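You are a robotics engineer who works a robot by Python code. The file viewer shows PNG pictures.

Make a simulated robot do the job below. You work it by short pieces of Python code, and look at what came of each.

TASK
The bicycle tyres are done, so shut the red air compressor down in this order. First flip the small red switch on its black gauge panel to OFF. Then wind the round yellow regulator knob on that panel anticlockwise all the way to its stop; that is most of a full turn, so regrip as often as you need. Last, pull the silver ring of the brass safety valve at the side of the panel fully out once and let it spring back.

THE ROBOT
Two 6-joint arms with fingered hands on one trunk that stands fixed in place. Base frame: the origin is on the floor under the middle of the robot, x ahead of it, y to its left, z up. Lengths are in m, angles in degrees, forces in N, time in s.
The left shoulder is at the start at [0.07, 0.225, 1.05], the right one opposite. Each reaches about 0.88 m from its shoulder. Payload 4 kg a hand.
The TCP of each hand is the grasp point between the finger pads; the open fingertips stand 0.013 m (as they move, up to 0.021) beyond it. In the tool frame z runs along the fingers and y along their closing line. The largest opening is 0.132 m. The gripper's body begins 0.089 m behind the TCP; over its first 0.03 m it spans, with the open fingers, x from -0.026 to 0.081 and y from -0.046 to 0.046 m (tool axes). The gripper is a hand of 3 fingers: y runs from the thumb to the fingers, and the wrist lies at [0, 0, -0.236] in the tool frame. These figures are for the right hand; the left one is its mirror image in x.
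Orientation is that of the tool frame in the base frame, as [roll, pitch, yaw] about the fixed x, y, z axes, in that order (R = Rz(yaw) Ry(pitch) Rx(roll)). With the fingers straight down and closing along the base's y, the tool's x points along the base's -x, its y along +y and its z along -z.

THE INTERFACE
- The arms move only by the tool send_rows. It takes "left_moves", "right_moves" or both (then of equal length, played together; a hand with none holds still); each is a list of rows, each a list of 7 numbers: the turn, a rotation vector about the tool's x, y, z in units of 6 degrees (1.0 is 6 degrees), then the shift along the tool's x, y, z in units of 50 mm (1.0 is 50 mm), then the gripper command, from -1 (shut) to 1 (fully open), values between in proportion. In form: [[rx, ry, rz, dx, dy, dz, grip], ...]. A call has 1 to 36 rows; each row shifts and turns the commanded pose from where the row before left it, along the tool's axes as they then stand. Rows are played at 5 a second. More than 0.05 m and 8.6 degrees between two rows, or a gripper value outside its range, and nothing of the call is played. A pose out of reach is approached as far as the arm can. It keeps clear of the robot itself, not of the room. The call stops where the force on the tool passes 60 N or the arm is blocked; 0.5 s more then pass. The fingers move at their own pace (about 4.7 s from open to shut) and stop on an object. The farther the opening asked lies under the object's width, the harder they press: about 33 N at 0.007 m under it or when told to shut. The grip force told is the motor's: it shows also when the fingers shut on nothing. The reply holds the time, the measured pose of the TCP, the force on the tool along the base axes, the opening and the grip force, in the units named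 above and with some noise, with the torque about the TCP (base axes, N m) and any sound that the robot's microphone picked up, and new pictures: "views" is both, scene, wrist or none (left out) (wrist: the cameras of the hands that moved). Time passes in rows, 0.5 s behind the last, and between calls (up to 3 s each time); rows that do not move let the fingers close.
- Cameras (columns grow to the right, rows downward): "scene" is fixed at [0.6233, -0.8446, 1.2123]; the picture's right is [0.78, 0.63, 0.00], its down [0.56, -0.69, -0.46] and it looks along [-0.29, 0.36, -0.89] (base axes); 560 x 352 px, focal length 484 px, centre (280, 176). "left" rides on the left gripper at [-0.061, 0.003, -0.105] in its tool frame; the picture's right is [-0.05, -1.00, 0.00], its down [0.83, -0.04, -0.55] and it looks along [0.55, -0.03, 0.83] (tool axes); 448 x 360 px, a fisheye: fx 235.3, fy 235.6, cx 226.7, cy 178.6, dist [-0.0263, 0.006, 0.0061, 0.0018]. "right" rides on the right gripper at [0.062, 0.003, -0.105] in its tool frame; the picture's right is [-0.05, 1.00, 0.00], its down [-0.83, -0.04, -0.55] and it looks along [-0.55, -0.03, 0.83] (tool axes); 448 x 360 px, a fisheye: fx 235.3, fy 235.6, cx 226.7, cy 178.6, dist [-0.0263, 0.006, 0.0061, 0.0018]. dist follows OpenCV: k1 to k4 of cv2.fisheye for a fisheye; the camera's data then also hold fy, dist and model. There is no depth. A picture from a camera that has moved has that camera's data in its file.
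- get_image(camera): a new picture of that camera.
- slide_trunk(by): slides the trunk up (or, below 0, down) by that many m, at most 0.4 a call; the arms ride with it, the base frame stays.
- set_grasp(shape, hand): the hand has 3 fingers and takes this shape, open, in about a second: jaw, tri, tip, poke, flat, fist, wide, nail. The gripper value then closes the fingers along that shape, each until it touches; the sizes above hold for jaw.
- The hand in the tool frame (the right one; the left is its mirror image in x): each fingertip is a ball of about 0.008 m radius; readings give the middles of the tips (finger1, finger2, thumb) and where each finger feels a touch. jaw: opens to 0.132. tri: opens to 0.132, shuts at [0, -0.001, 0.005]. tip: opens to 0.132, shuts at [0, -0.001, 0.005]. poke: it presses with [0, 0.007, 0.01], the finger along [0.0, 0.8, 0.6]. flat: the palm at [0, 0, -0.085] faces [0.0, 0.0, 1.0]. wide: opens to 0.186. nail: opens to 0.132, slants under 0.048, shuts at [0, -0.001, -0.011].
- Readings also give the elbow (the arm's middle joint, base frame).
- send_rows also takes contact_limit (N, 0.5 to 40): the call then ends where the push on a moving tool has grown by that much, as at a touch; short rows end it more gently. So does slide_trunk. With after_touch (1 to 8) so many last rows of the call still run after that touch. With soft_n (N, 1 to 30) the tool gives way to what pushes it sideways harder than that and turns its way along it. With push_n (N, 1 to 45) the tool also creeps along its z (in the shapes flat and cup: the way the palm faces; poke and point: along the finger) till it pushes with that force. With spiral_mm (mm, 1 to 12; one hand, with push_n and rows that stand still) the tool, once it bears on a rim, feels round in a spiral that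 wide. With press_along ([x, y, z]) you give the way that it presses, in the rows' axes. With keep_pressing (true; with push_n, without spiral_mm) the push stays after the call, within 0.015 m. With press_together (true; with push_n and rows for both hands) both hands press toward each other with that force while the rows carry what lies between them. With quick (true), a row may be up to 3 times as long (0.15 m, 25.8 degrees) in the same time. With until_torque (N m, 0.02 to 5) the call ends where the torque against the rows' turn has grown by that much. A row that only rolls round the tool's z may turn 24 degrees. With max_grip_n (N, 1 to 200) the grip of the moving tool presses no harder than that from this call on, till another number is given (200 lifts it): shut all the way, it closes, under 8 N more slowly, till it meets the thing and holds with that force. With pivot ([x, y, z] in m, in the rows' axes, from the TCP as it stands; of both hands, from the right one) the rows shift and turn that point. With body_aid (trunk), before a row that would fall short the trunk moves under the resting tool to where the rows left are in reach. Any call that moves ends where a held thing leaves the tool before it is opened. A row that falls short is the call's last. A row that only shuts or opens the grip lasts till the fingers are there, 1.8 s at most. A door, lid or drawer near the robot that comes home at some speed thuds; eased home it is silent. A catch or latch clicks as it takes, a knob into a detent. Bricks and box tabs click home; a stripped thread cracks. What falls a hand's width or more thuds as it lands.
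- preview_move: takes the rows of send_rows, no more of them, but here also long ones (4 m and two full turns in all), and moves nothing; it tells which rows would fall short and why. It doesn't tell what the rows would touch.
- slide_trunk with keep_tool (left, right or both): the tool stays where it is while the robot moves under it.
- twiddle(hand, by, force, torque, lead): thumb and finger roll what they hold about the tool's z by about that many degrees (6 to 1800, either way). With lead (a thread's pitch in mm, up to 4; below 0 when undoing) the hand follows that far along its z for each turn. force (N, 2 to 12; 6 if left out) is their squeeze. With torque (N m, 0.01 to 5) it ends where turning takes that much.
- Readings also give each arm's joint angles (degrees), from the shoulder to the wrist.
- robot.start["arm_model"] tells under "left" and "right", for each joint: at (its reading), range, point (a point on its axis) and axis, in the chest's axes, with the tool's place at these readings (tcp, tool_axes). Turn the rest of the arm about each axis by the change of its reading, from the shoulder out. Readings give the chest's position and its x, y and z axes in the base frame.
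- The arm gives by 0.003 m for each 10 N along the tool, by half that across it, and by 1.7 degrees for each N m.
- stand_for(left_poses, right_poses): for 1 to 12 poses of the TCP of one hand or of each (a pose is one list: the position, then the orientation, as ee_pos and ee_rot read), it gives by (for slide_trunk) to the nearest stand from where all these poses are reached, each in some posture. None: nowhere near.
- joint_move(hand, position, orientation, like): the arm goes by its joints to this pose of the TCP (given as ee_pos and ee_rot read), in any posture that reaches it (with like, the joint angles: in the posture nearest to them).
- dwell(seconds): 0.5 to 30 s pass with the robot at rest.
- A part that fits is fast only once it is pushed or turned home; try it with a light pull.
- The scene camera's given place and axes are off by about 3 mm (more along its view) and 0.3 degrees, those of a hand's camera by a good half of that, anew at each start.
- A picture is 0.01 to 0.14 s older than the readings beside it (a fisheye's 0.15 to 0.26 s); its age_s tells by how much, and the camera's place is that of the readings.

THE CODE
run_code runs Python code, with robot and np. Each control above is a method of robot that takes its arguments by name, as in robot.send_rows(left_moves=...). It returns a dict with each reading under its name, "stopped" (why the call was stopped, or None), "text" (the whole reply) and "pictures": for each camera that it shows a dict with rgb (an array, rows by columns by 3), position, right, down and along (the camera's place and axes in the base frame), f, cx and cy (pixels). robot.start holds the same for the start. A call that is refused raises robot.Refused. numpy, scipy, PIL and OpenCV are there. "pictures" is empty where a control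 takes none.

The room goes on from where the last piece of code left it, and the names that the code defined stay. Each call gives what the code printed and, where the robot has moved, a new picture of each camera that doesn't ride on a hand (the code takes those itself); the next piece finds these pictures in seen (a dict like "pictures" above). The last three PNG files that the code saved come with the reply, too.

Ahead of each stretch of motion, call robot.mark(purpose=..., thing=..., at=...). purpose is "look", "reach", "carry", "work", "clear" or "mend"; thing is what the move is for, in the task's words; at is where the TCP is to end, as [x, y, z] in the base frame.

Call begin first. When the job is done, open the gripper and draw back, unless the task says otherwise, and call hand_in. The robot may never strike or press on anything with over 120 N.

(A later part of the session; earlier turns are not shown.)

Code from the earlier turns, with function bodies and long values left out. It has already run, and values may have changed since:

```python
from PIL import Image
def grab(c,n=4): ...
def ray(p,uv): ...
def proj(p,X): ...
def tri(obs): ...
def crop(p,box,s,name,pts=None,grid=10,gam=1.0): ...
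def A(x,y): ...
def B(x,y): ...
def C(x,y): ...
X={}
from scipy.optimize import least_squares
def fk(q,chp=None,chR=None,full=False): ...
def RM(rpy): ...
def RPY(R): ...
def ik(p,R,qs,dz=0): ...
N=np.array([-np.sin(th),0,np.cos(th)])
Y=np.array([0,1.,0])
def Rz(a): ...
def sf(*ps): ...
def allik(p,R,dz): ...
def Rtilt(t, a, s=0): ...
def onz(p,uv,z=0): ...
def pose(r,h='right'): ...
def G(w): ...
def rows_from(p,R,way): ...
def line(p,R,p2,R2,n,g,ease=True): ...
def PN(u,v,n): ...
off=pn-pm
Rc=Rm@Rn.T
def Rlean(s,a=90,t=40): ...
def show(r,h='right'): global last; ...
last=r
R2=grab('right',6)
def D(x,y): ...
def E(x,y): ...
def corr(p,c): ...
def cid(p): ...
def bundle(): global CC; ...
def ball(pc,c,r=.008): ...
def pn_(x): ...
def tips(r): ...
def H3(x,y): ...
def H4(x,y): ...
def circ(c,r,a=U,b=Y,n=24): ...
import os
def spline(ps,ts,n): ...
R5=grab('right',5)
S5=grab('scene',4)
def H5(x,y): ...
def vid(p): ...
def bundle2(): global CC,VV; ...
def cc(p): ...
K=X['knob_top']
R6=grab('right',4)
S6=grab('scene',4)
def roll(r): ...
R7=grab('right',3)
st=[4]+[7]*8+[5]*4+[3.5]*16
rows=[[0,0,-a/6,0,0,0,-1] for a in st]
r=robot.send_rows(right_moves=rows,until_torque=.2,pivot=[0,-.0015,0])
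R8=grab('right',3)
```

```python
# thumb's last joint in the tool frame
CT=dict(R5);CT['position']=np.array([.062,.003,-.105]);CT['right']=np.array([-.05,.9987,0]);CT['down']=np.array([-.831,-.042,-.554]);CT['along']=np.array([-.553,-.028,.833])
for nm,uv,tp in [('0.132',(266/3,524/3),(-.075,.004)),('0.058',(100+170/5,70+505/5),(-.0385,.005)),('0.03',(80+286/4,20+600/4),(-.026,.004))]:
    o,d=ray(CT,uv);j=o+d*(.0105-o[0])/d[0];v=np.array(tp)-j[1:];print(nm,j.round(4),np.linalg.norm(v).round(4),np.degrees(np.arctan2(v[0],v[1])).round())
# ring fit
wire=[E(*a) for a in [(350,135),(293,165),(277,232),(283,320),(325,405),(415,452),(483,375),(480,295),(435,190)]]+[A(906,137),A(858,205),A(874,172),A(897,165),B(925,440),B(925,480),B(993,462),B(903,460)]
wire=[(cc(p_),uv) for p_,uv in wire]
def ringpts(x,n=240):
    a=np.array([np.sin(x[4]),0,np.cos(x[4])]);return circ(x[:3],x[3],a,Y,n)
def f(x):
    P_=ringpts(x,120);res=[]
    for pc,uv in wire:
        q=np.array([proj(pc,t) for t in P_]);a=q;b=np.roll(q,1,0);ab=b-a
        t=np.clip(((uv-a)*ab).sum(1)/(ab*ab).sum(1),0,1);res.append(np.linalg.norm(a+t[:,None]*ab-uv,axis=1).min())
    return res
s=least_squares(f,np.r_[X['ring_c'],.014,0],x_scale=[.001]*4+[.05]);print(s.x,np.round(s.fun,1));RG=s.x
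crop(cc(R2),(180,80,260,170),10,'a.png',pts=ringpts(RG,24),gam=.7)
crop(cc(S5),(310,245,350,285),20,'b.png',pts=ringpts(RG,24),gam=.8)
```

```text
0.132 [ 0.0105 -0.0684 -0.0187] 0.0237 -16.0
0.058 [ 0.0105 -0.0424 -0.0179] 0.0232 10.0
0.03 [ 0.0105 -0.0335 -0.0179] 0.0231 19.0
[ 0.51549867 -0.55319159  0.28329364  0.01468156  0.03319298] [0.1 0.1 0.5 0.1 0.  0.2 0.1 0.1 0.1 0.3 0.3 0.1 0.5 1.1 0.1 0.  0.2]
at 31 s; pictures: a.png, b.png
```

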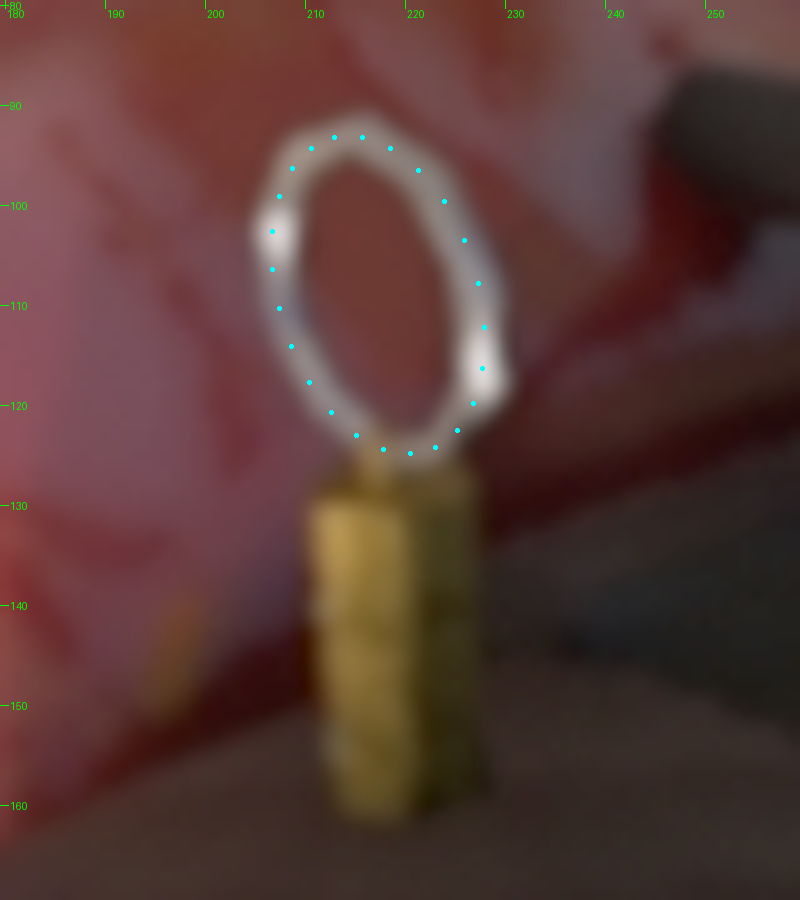

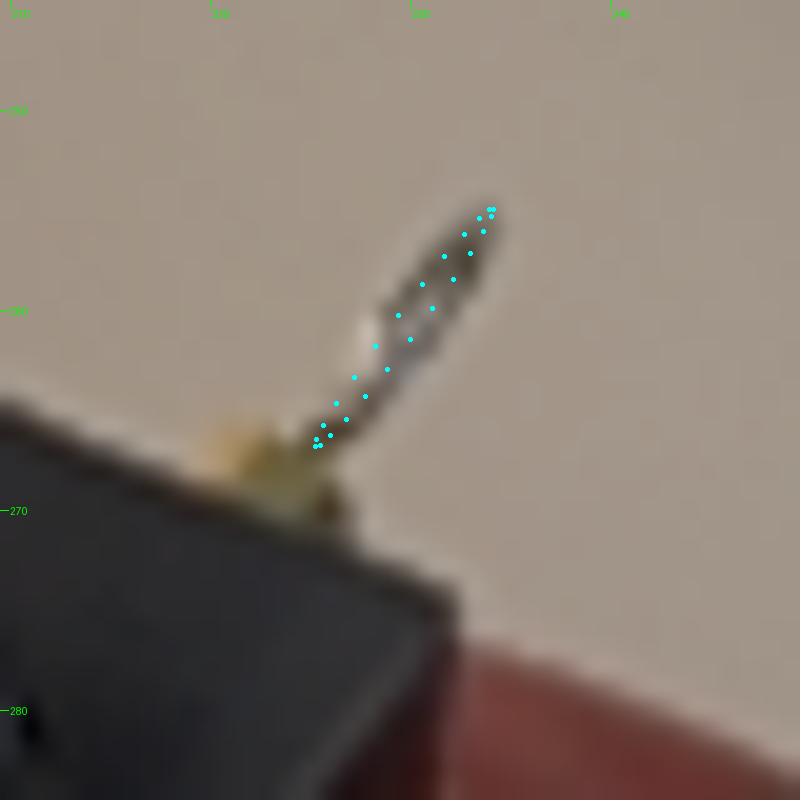

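```python
RC=np.array([.5155,-.553,.2835])
Rr=Rtilt(40,90,12);TH=np.array([0,-.022,.0045])
ppi=RC+[-.018,0,.004]-Rr@TH;print(ppi,pn_(ppi))
p,R=pose(last);u0,v0,n0=pn_(p);a0=roll(last);ue,ve,ne=pn_(ppi)
ts=[0,4,12,21,27,34]
cs=spline([[u0,v0,n0,0],[u0,v0-.002,.056,0],[.043,.06,.060,2],[.05,-.035,.052,8],[ue-.002,ve-.006,.018,12],[ue,ve,ne,12]],ts,34)
da=np.r_[0,0,0,3,6,[8.3]*20,7,5,3,np.zeros(6)];aa=a0+np.cumsum(da)*(90-a0)/da.sum()
way=[(p,R,G(.05))]+[(PN(*c[:3]),Rtilt(40,a,c[3]),G(.05 if i<8 else .025)) for i,(c,a) in enumerate(zip(cs,aa))]
q=np.array(last['right_joint angles'])
HB=[([0,-.03,.005],.009),([0,-.04,-.018],.012),([0,-.06,-.05],.014),([.012,.03,.005],.009),([-.012,.03,.005],.009),([.012,.05,-.012],.012),([-.012,.05,-.012],.012),([.012,.06,-.04],.013),([-.012,.06,-.04],.013),([.066,0,-.11],.025),([-.06,0,-.115],.025)]
obst=[(PN(.019,.027,.031),.007)]+[(c,.004) for c in circ(X['g1'],.027)]+[(c,.002) for c in ringpts(RG,12)]+[(PN(u,.001,0),.001) for u in np.linspace(0,.127,15)]+[(np.array([.622,-.56,z]),.013) for z in np.linspace(.25,.47,12)]
for pp,RR,g in way:
    q,e=ik(pp-off,Rc@RR,q,-.21)
    cl=min(np.linalg.norm(pp+RR@np.array(h)-c)-a-b for h,a in HB for c,b in obst)
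    print(pn_(pp),q.round(0),round(e,2),round(cl,3))
rows=rows_from(p,R,way);print(np.linalg.norm(np.array(rows)[:,:3],axis=1).max()*6)
print(robot.preview_move(right_moves=rows)['text'])
```

```text
[ 0.51146043 -0.54934314  0.30470418] [ 0.0585 -0.0477 -0.0305]
[0.0387 0.1234 0.029 ] [  63.   56.    0.   34.  -91.   50. -126.] 0.0 0.025
[0.0387 0.1232 0.038 ] [  68.   57.    0.   39.  -94.   49. -130.] 0.0 0.027
[0.0387 0.1228 0.0464] [  72.   59.    0.   43.  -96.   48. -132.] 0.0 0.031
[0.0387 0.1222 0.0529] [  75.   61.    0.   45.  -98.   47. -133.] 0.0 0.034
[0.0387 0.1214 0.056 ] [  76.   62.    0.   47.  -99.   46. -131.] 0.0 0.036
[0.0388 0.1191 0.057 ] [  78.   62.    0.   48.  -99.   46. -126.] 0.0 0.037
[0.0391 0.1142 0.0578] [  80.   63.    0.   51. -100.   44. -120.] 0.0 0.038
[0.0396 0.1072 0.0585] [  84.   64.    0.   54. -101.   42. -114.] 0.0 0.036
[0.0402 0.0987 0.059 ] [  87.   65.    0.   58. -101.   40. -109.] 0.0 0.034
[0.0409 0.0892 0.0595] [  91.   66.    0.   61. -102.   37. -103.] 0.0 0.027
[0.0416 0.0792 0.0598] [  94.   68.    0.   65. -102.   34.  -99.] 0.0 0.018
[0.0423 0.0693 0.0599] [  97.   69.    0.   68. -101.   32.  -94.] 0.0 0.013
[0.043 0.06  0.06 ] [ 100.   70.    0.   71. -100.   29.  -90.] 0.0 0.012
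[0.0437 0.0502 0.0599] [102.  72.   0.  74. -97.  27. -86.] 0.0 0.007
[0.0443 0.0389 0.0595] [105.  73.   0.  77. -94.  24. -84.] 0.0 0.01
[0.045  0.0267 0.059 ] [107.  74.   0.  81. -88.  22. -83.] 0.0 0.02
[0.0458 0.014  0.0583] [109.  75.   0.  84. -81.  21. -84.] 0.0 0.025
[0.0466 0.0016 0.0573] [110.  75.   0.  87. -72.  20. -86.] 0.0 0.018
[ 0.0474 -0.0101  0.0562] [111.  75.   0.  89. -64.  21. -87.] 0.0 0.016
[ 0.0482 -0.0205  0.055 ] [110.  74.   0.  91. -57.  22. -85.] 0.0 0.018
[ 0.0491 -0.0289  0.0536] [110.  73.   0.  93. -52.  24. -82.] 0.0 0.023
[ 0.05  -0.035  0.052] [109.  71.   0.  94. -48.  25. -76.] 0.0 0.028
[ 0.0511 -0.0396  0.0492] [108.  69.   0.  95. -45.  27. -69.] 0.0 0.033
[ 0.0523 -0.044   0.0445] [106.  67.   0.  95. -43.  30. -61.] 0.0 0.038
[ 0.0536 -0.0478  0.0385] [104.  63.   0.  95. -41.  32. -51.] 0.0 0.039
[ 0.0548 -0.0509  0.0316] [102.  60.   0.  94. -39.  34. -42.] 0.0 0.039
[ 0.0558 -0.053   0.0246] [100.  57.   0.  93. -38.  36. -33.] 0.0 0.04
[ 0.0565 -0.0537  0.018 ] [ 98.  55.   0.  92. -37.  36. -26.] 0.0 0.04
[ 0.0569 -0.0537  0.0117] [ 96.  53.   0.  90. -37.  37. -21.] 0.0 0.037
[ 0.0574 -0.0536  0.0051] [ 95.  52.   0.  89. -37.  37. -19.] 0.0 0.036
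[ 0.0577 -0.0532 -0.0016] [ 93.  50.   0.  87. -37.  37. -16.] 0.0 0.033
[ 0.0581 -0.0526 -0.0085] [ 91.  48.   0.  85. -38.  37. -14.] 0.0 0.028
[ 0.0583 -0.0515 -0.0157] [ 90.  47.   0.  83. -38.  37. -12.] 0.0 0.023
[ 0.0584 -0.0499 -0.023 ] [ 88.  45.   0.  81. -38.  37. -10.] 0.0 0.02
[ 0.0585 -0.0477 -0.0305] [ 86.  44.   0.  79. -38.  37.  -7.] 0.0 0.016
8.221003824895654
every row is in reach
right fingertips at the last pose, as now bent (base frame): [[0.53, -0.536, 0.309], [0.529, -0.56, 0.314], [0.494, -0.554, 0.285]]
at 31 s; pictures: scene
```

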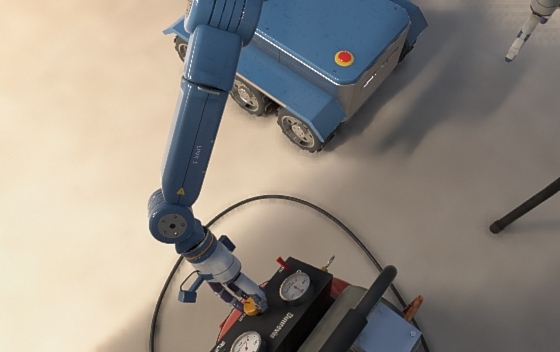

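```python
cs=spline([[u0,v0,n0,0],[u0+.001,v0-.002,.056,0],[.067,.06,.063,3],[.064,-.035,.052,9],[ue,ve-.006,.018,12],[ue,ve,ne,12]],ts,34)
way=[(p,R,G(.05))]+[(PN(*c[:3]),Rtilt(40,a,c[3]),G(.05 if i<8 else .025)) for i,(c,a) in enumerate(zip(cs,aa))]
q=np.array(last['right_joint angles']);cls=[];es=[];q2=[]
for pp,RR,g in way:
    q,e=ik(pp-off,Rc@RR,q,-.21);es.append(e);q2.append(q[1])
    cls.append(min(np.linalg.norm(pp+RR@np.array(h)-c)-a-b for h,a in HB for c,b in obst))
print(np.round(cls,3),max(es),max(q2))
rows=rows_from(p,R,way);rows[0]=[0,0,0,0,0,0,G(.05)]
t=robot.preview_move(right_moves=rows)['text'];print(t)
assert 'every row is in reach' in t and min(cls)>.014 and max(q2)<80
robot.mark(purpose='clear',thing='yellow regulator knob',at=[float(v) for v in p])
r=robot.send_rows(right_moves=rows[:1]);print(r['right_grip_width'],r['right_wrist_force'],pn_(pose(r)[0]))
assert r['right_grip_width']>.045
p,R=pose(r)
robot.mark(purpose='reach',thing='silver ring of the safety valve',at=[float(v) for v in ppi])
r=robot.send_rows(right_moves=rows_from(p,R,way[1:]),max_grip_n=200);show(r)
print([(t-RC).round(4) for t in tips(r)])
R9=grab('right',5)
crop(cc(R9),(120,80,300,230),7,'a.png',pts=ringpts(RG,24)+ball(R9,tips(r)[2]),gam=.7)
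S9=grab('scene',5)
crop(cc(S9),(270,220,360,300),12,'b.png',pts=ringpts(RG,24)+ball(S9,tips(r)[2]),gam=.7)
Image.fromarray(R9['rgb']).resize((896,720),Image.BICUBIC).save('c.png')
```

```text
[0.025 0.027 0.03  0.033 0.036 0.037 0.037 0.036 0.033 0.031 0.027 0.026
 0.021 0.019 0.023 0.028 0.027 0.027 0.031 0.03  0.032 0.034 0.037 0.039
 0.038 0.039 0.04  0.04  0.037 0.036 0.033 0.028 0.023 0.02  0.016] 1.1752382878786169e-08 77.0136193416358
every row is in reach
right fingertips at the last pose, as now bent (base frame): [[0.53, -0.536, 0.309], [0.529, -0.56, 0.314], [0.494, -0.554, 0.286]]
0.0518 [0.6, -0.4, -0.4] [0.0396 0.1224 0.0292]
time_s: 39.3
right_ee_pos: [0.5137, -0.552, 0.3016]
right_ee_rot: [139.9, 12.2, 89.5]
right_wrist_force: [0.0, -0.2, -0.9]
right_moment: [-0.03, 0.01, -0.01]
right_grip_width: 0.0245
right_grasp_force: 0.1
right_shape: jaw
right_fingertips: [[0.0118, 0.0197, 0.0053], [-0.0127, 0.02, 0.0047], [0.0003, -0.0209, 0.0038]]
right_joint angles: [85.9, 43.0, 0.0, 77.5, -37.5, 36.2, -6.4]
right_elbow: [0.3018, -0.4454, 0.7953]
right joints allow a turn about the tool's z of: [170.0, -160.0]
trunk travel left (down, up): [-0.374, 0.466]
chest position: [0.0165, -0.0004, 0.8394] 
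stopped: None
[array([0.0168, 0.0142, 0.024 ]), array([ 0.0164, -0.0096,  0.0299]), array([-0.0154, -0.002 ,  0.002 ])]
at 39 s; pictures: scene, a.png, b.png, c.png
```

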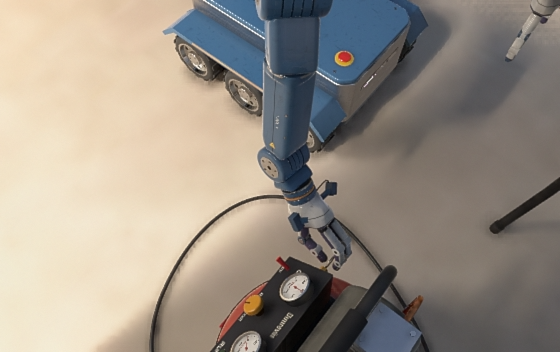

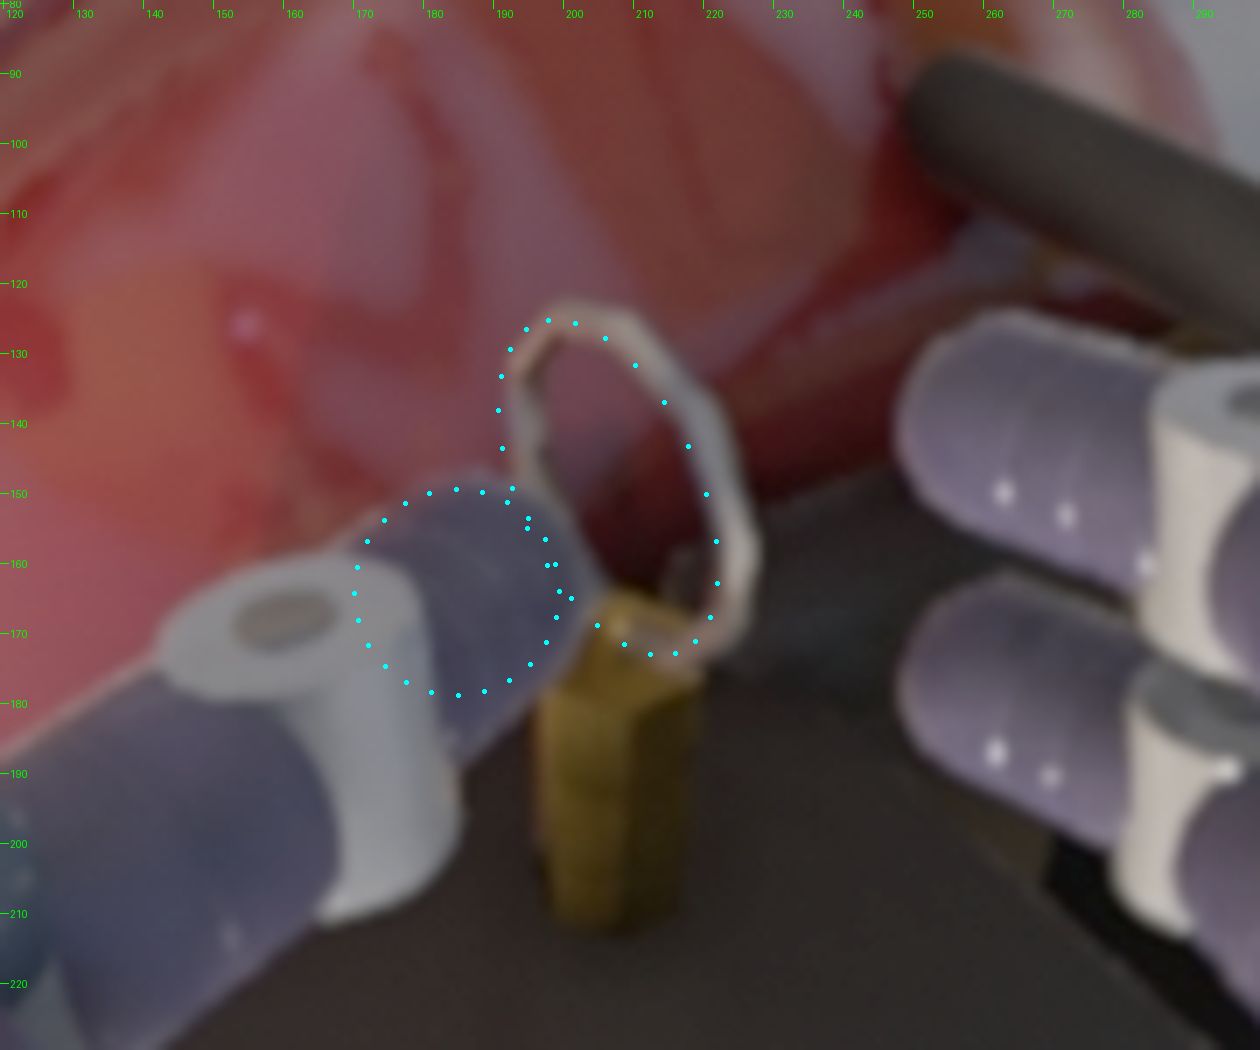

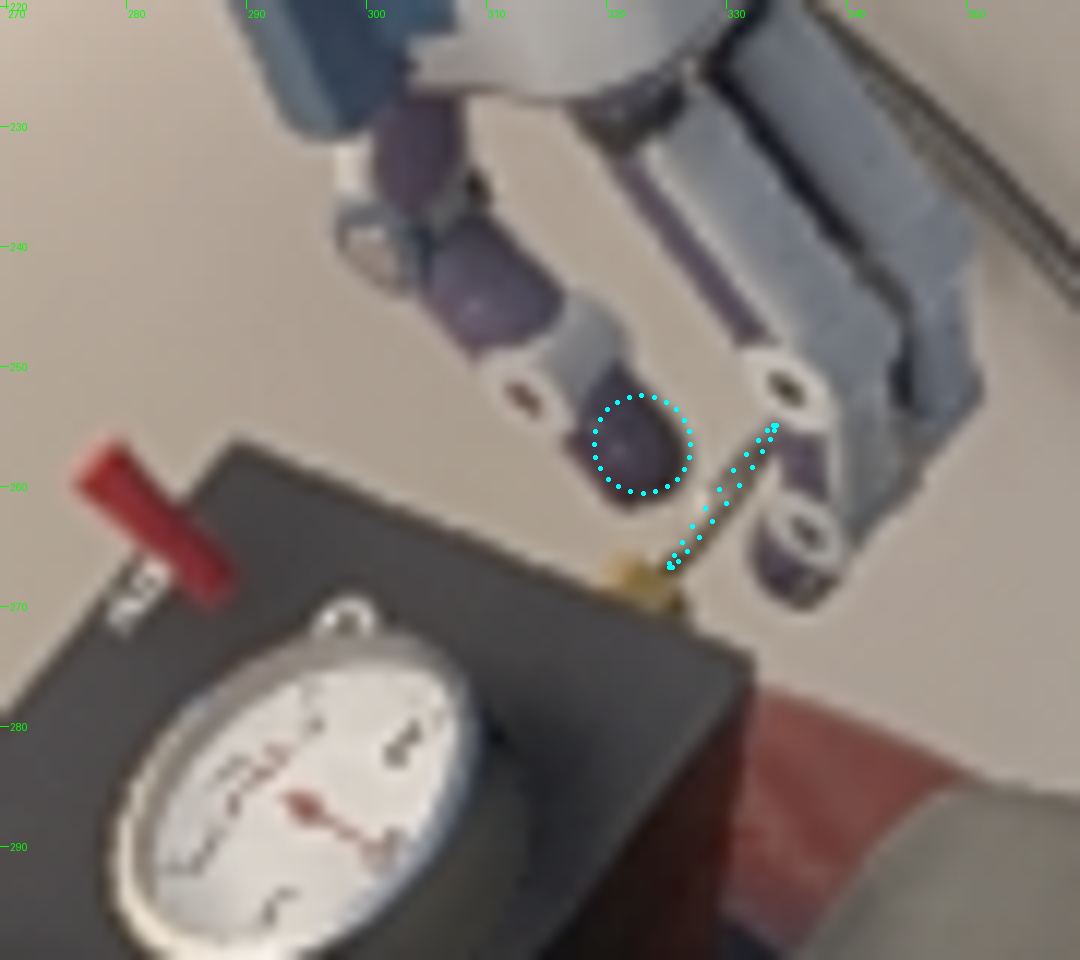

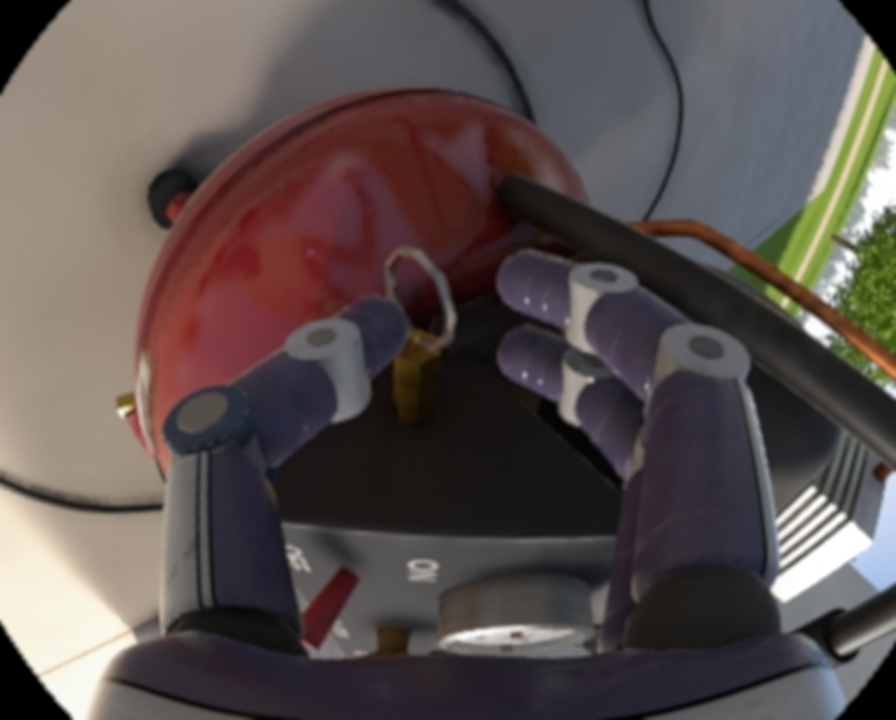

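```python
p,R=pose(last);g=G(.025)
ds=[(.003,.0015,-.0008),(.007,.003,-.002),(.011,.003,-.003),(.015,.003,-.0036),(.018,.003,-.0042)]
way=[(p+np.array(d),R,g) for d in ds]
robot.mark(purpose='reach',thing='silver ring of the safety valve',at=[float(v) for v in way[-1][0]])
r=robot.send_rows(right_moves=rows_from(p,R,way),contact_limit=4);show(r)
print([(t-RC).round(4) for t in tips(r)])
R10=grab('right',5)
crop(R10,(120,80,300,230),7,'a.png',pts=ringpts(RG,24)+ball(R10,tips(r)[2]),gam=.7)
S10=grab('scene',5)
crop(cc(S10),(270,220,360,300),12,'b.png',gam=.7)
```

```text
time_s: 40.7
right_ee_pos: [0.531, -0.5477, 0.2993]
right_ee_rot: [140.0, 12.2, 89.5]
right_wrist_force: [-0.6, -0.2, -0.6]
right_moment: [0.0, 0.01, 0.03]
right_grip_width: 0.0245
right_grasp_force: 0.0
right_shape: jaw
right_fingertips: [[0.0118, 0.0197, 0.0053], [-0.0127, 0.02, 0.0047], [0.0003, -0.0209, 0.0038]]
right_joint angles: [84.6, 40.4, 0.0, 74.5, -36.8, 34.7, -4.0]
right_elbow: [0.3138, -0.4316, 0.7858]
right joints allow a turn about the tool's z of: [170.0, -170.0]
trunk travel left (down, up): [-0.374, 0.466]
chest position: [0.0166, -0.0004, 0.8394] 
stopped: None
[array([0.0341, 0.0185, 0.0217]), array([ 0.0338, -0.0053,  0.0275]), array([ 0.0019,  0.0023, -0.0002])]
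at 41 s; pictures: scene, a.png, b.png
```

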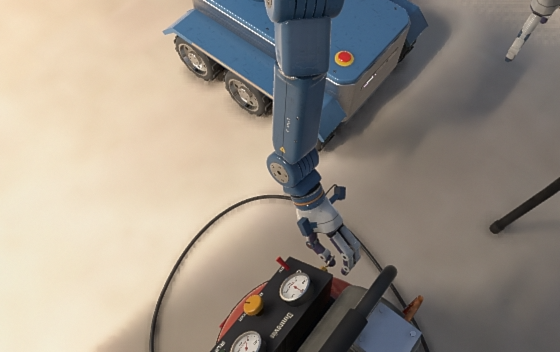

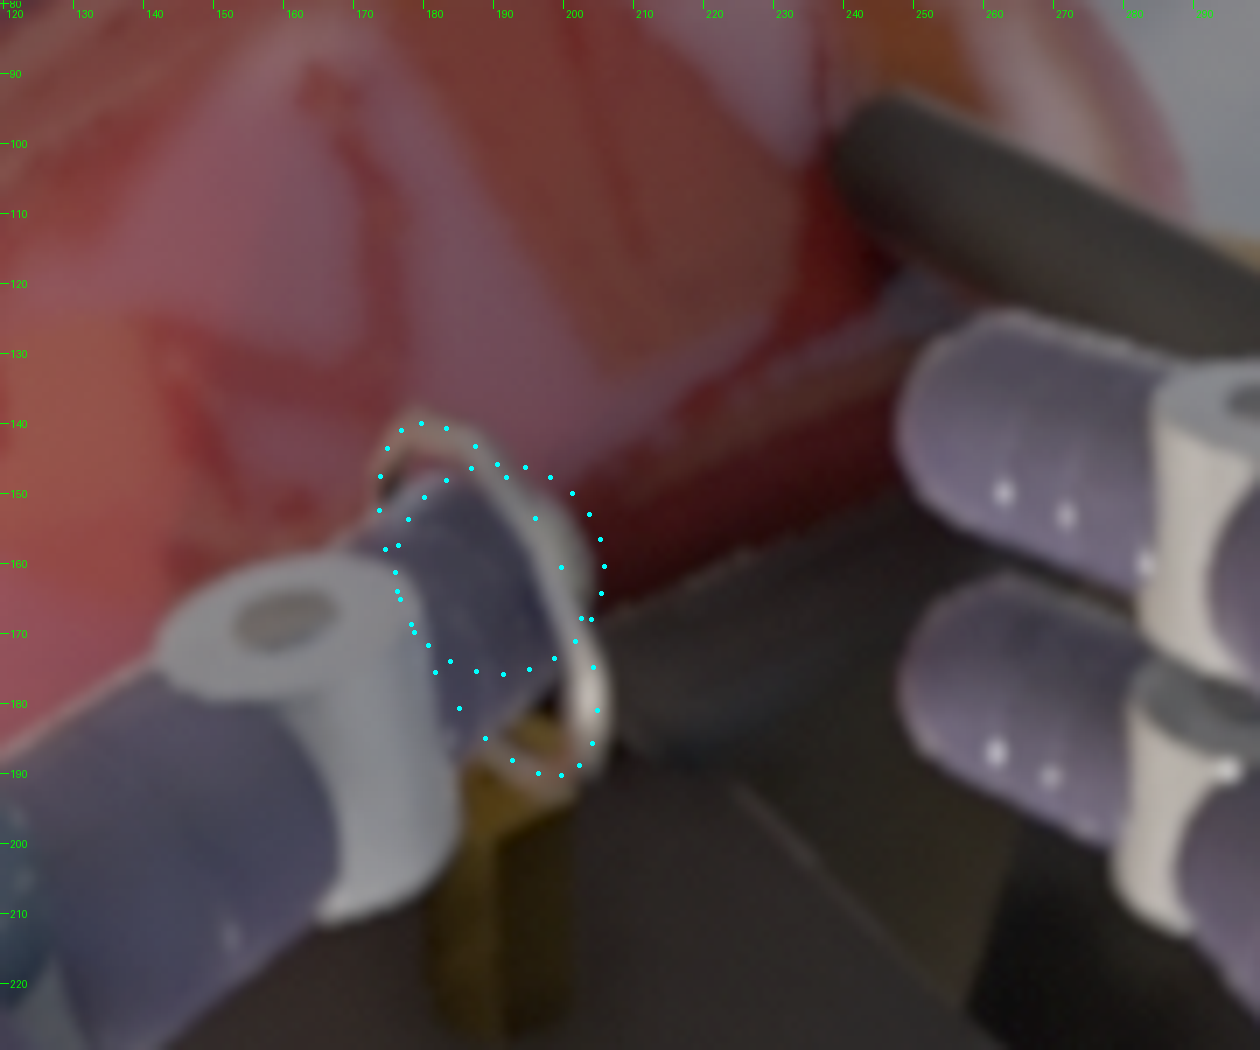

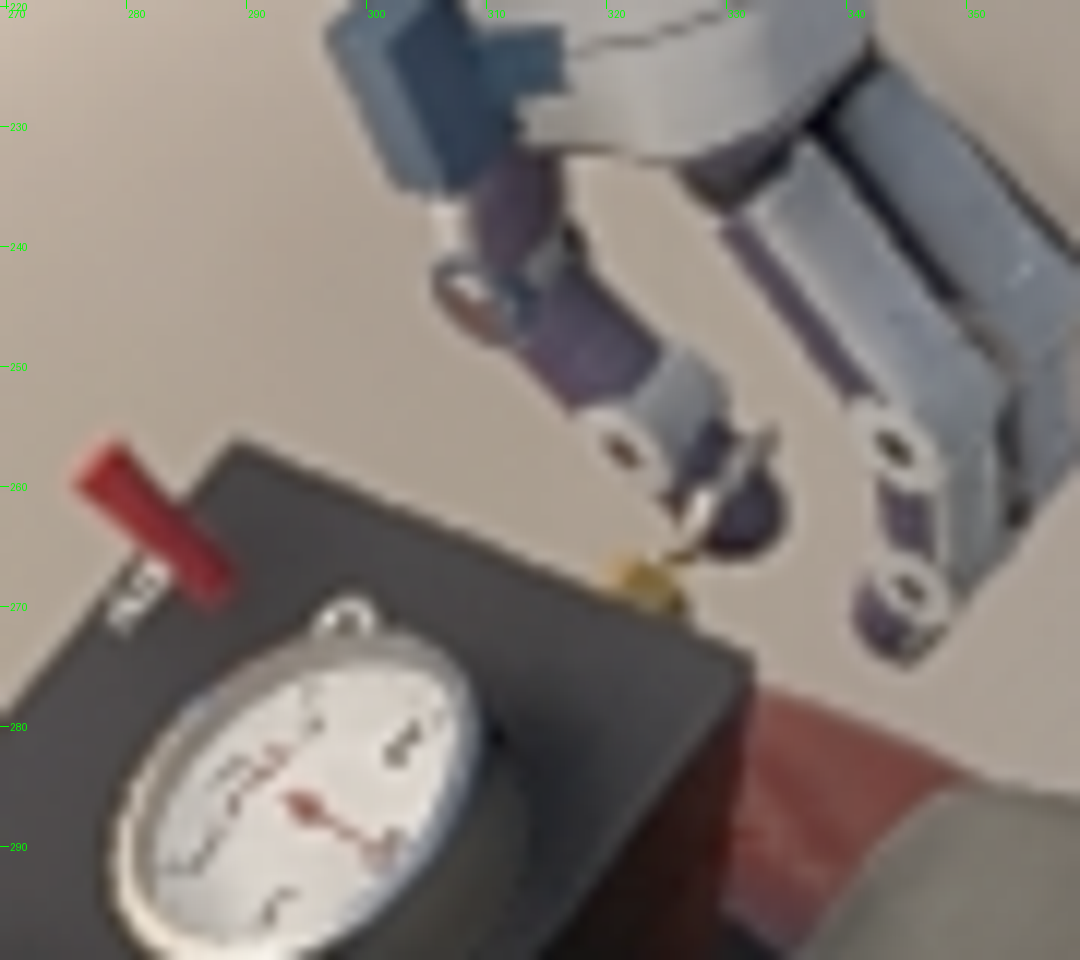

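```python
p,R=pose(last);pin=p.copy()
ds=[(.0008,.001,-.0008),(.0014,.003,-.0015)]+[(.0014,.003+.002*i,-.0015) for i in range(1,9)]
way=[(p+np.array(d),R,g) for d in ds]
robot.mark(purpose='work',thing='silver ring of the safety valve',at=[float(v) for v in way[-1][0]])
r=robot.send_rows(right_moves=rows_from(p,R,way),contact_limit=16);show(r)
print((pose(r)[0]-pin).round(4),[(t-RC).round(4) for t in tips(r)])
R11=grab('right',3)
crop(R11,(120,100,300,250),7,'a.png',pts=ringpts(RG,24),gam=.7)
S11=grab('scene',3)
crop(cc(S11),(270,220,360,300),12,'b.png',pts=[RC+[0,.015+.005*i,0] for i in range(5)],gam=.7)
```

```text
time_s: 43.3
right_ee_pos: [0.5348, -0.5389, 0.2999]
right_ee_rot: [139.7, 12.7, 89.7]
right_wrist_force: [1.0, -11.8, 3.2]
right_moment: [-0.12, -0.03, 0.28]
right_grip_width: 0.0246
right_grasp_force: 0.0
right_shape: jaw
right_fingertips: [[0.0118, 0.0197, 0.0053], [-0.0127, 0.02, 0.0047], [-0.0007, -0.0214, 0.0039]]
right_touch: [-, -, [0.0055, -0.0256, 0.0013]]
right_joint angles: [85.0, 39.3, 0.0, 75.7, -34.0, 35.4, -6.4]
right_elbow: [0.3146, -0.4296, 0.7873]
right joints allow a turn about the tool's z of: [170.0, -170.0]
trunk travel left (down, up): [-0.374, 0.466]
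chest position: [0.0162, -0.0005, 0.8394]
stopped in row 10 (right hand): the force on the tool changed by as much as was asked; the commanded pose now lies on the row's line, as far along as the tool got 
stopped: stopped in row 10 (right hand): the force on the tool changed by as much as was asked; the commanded pose now lies on the row's line, as far along as the tool got
[0.0038 0.0088 0.0006] [array([0.0378, 0.0274, 0.0223]), array([0.0375, 0.0037, 0.0283]), array([0.0055, 0.0098, 0.0001])]
at 44 s; pictures: scene, a.png, b.png
```

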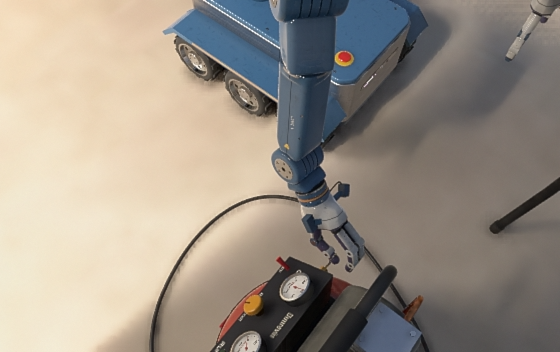

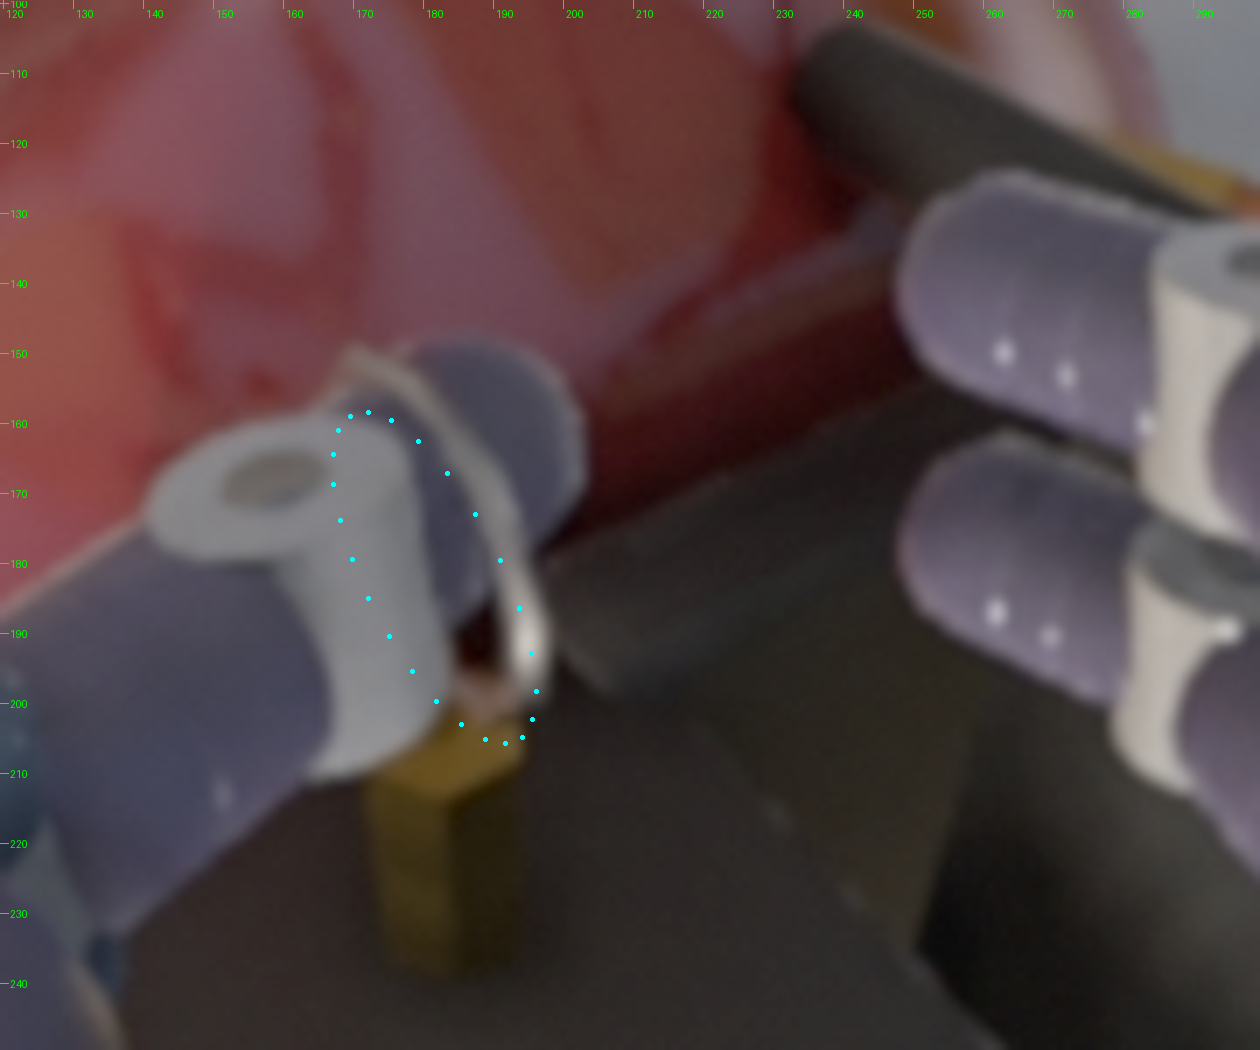

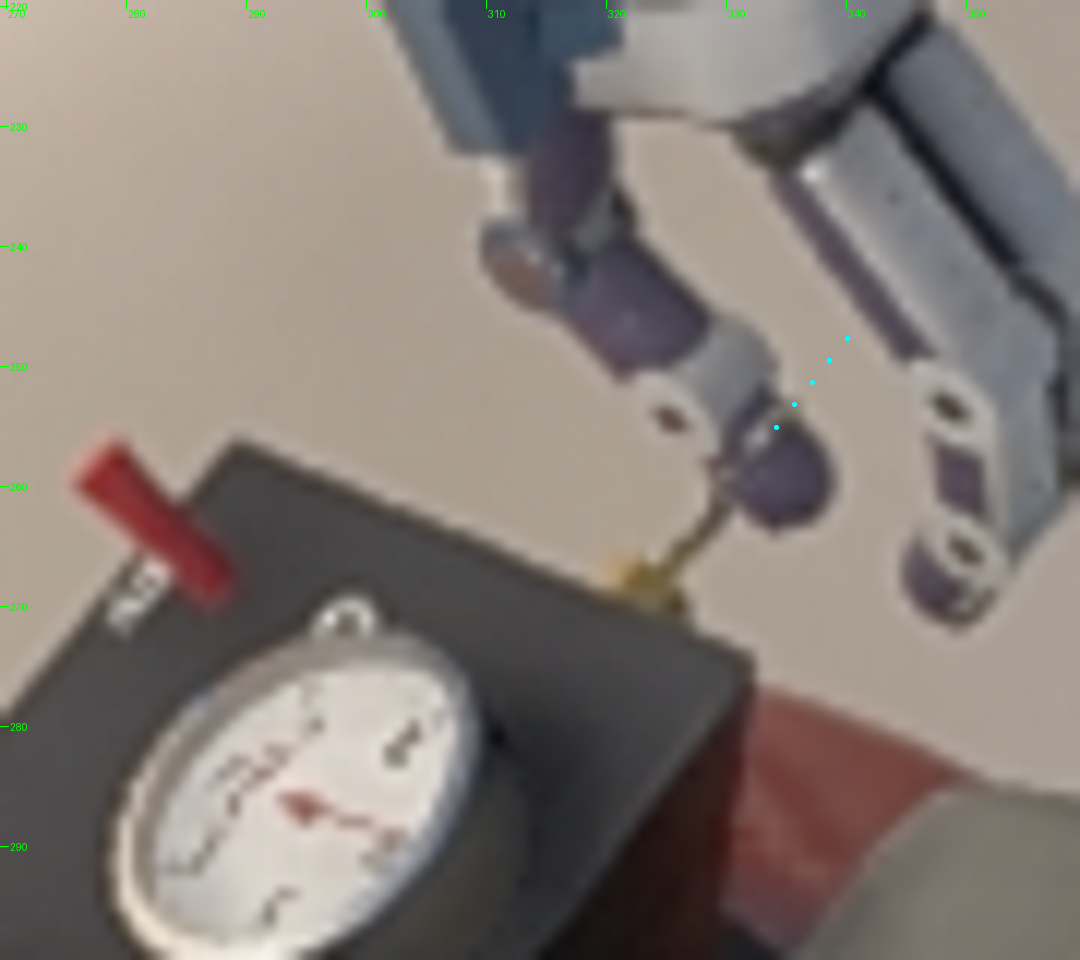

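```python
robot.mark(purpose='work',thing='silver ring of the safety valve',at=[float(v) for v in pose(last)[0]+[0,.008,0]])
def step(d,n=1,**k):
    R=pose(last)[1];v=R.T@np.array(d)/.05/n
    return robot.send_rows(right_moves=[[0,0,0]+[float(x) for x in v]+[g]]*n,**k)
log=[];pics=[R11]
for d in [.005,.003,.003]:
    r=step([0,d,0],2 if d>.004 else 1,views='wrist');last=r;pics.append(r['pictures']['right'])
    print(r['time_s'],(pose(r)[0]-pin).round(4),r['right_wrist_force'],r['right_fingertips'][2],r['stopped'],r.get('heard'))
    if r['stopped'] or np.linalg.norm(r['right_wrist_force'])>27: break
ims=[]
for pc in pics:
    crop(pc,(150,135,215,270),5,'t.png',pts=ringpts(RG,24),gam=.7);ims.append(np.array(Image.open('t.png')))
os.remove('t.png');Image.fromarray(np.hstack(ims)).save('a.png')
S12=grab('scene',2)
crop(cc(S12),(270,220,360,300),12,'b.png',pts=[RC+[0,.015+.005*i,0] for i in range(5)],gam=.7)
```

```text
45.2 [0.0023 0.0135 0.0003] [0.9, -15.6, 4.3] [0.0001, -0.0217, 0.0037] None None
45.6 [0.0028 0.0138 0.0003] [1.3, -23.6, 6.0] [0.0001, -0.0216, 0.0048] None None
46.3 [0.0026 0.0132 0.0014] [2.2, -30.0, 6.7] [0.0001, -0.0216, 0.0048] None None
at 47 s; pictures: scene, a.png, b.png
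```

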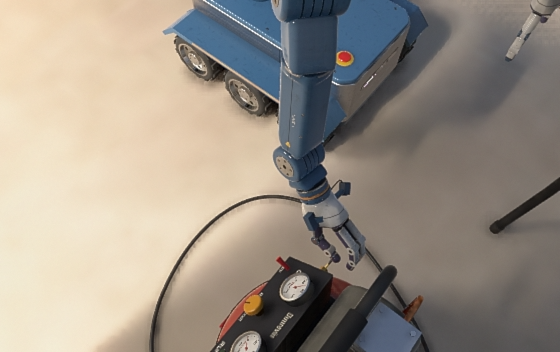

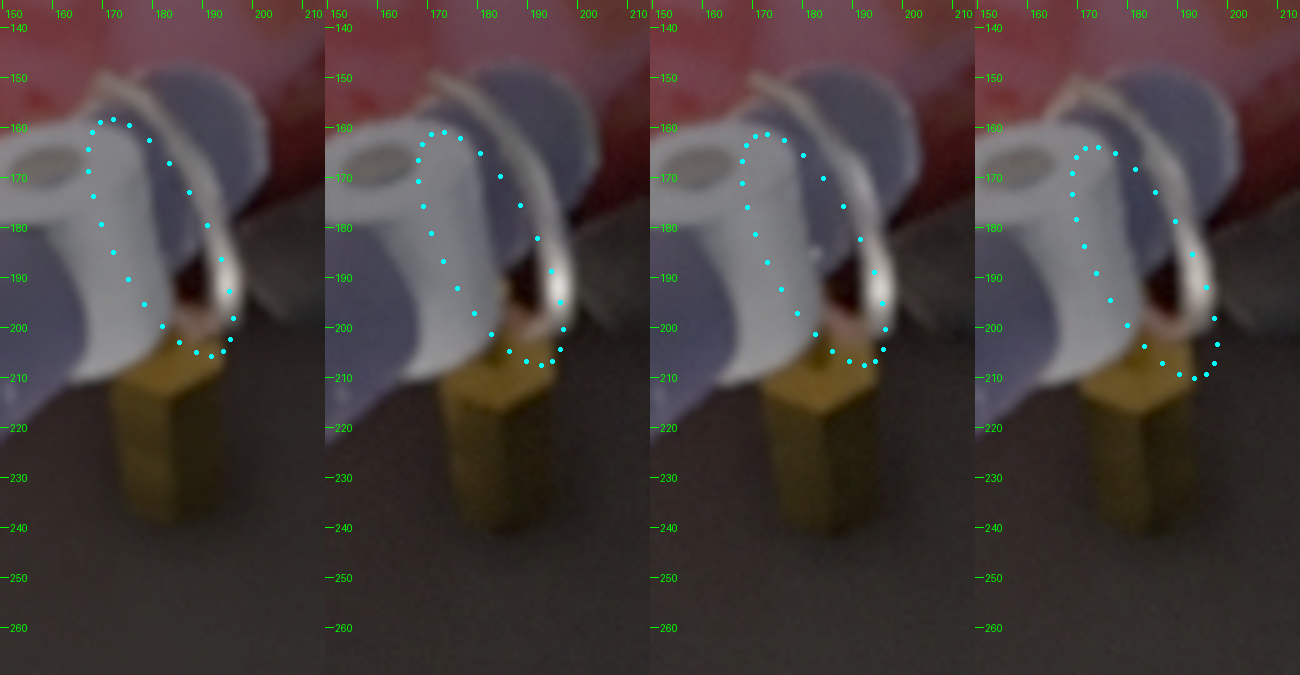

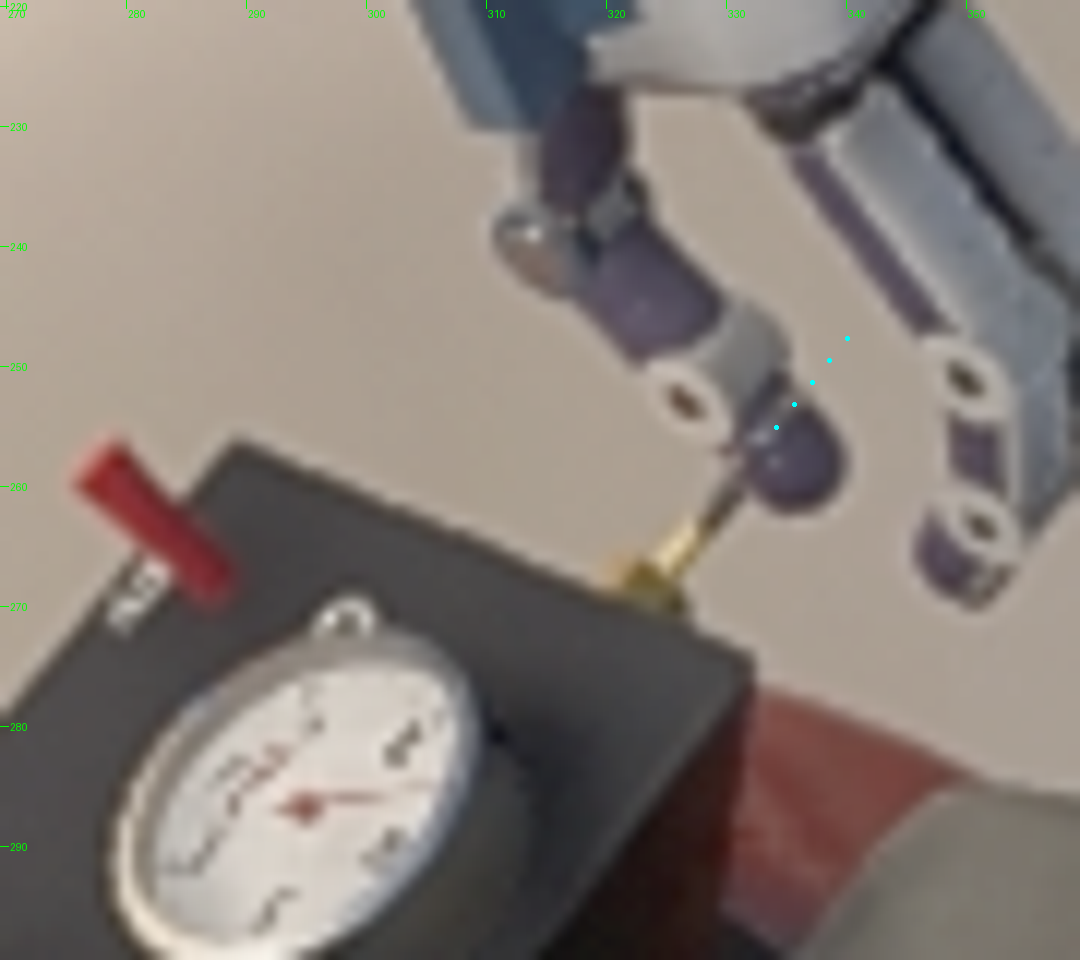

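```python
robot.mark(purpose='clear',thing='silver ring of the safety valve',at=[float(v) for v in pin])
r=step([-.002,-.024,0],3,views='wrist');show(r)
print((pose(r)[0]-pin).round(4),[(t-RC).round(4) for t in tips(r)])
R13=grab('right',3)
crop(R13,(120,80,300,230),6,'a.png',pts=ringpts(RG,24),gam=.7)
crop(cc(grab('scene',3)),(270,220,360,300),10,'b.png',pts=[RC+[0,.015,0]],gam=.7)
```

```text
time_s: 48.2
right_ee_pos: [0.5314, -0.547, 0.2975]
right_ee_rot: [139.7, 12.4, 89.5]
right_wrist_force: [0.5, -1.5, 2.8]
right_moment: [-0.04, 0.02, 0.02]
right_grip_width: 0.0248
right_grasp_force: 0.1
right_shape: jaw
right_fingertips: [[0.0118, 0.0197, 0.0053], [-0.0127, 0.02, 0.0047], [0.0003, -0.0203, 0.004]]
right_touch: [-, -, [0.0048, -0.0268, 0.008]]
right_joint angles: [84.1, 40.2, 0.0, 74.2, -36.7, 35.0, -3.8]
right_elbow: [0.314, -0.4319, 0.7861]
right joints allow a turn about the tool's z of: [170.0, -170.0]
trunk travel left (down, up): [-0.374, 0.466]
chest position: [0.0163, -0.0003, 0.8394] 
stopped: None
[ 0.0004  0.0007 -0.0018] [array([0.0345, 0.0192, 0.02  ]), array([ 0.0341, -0.0046,  0.0259]), array([ 0.003 ,  0.0029, -0.0019])]
at 48 s; pictures: scene, a.png, b.png
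```

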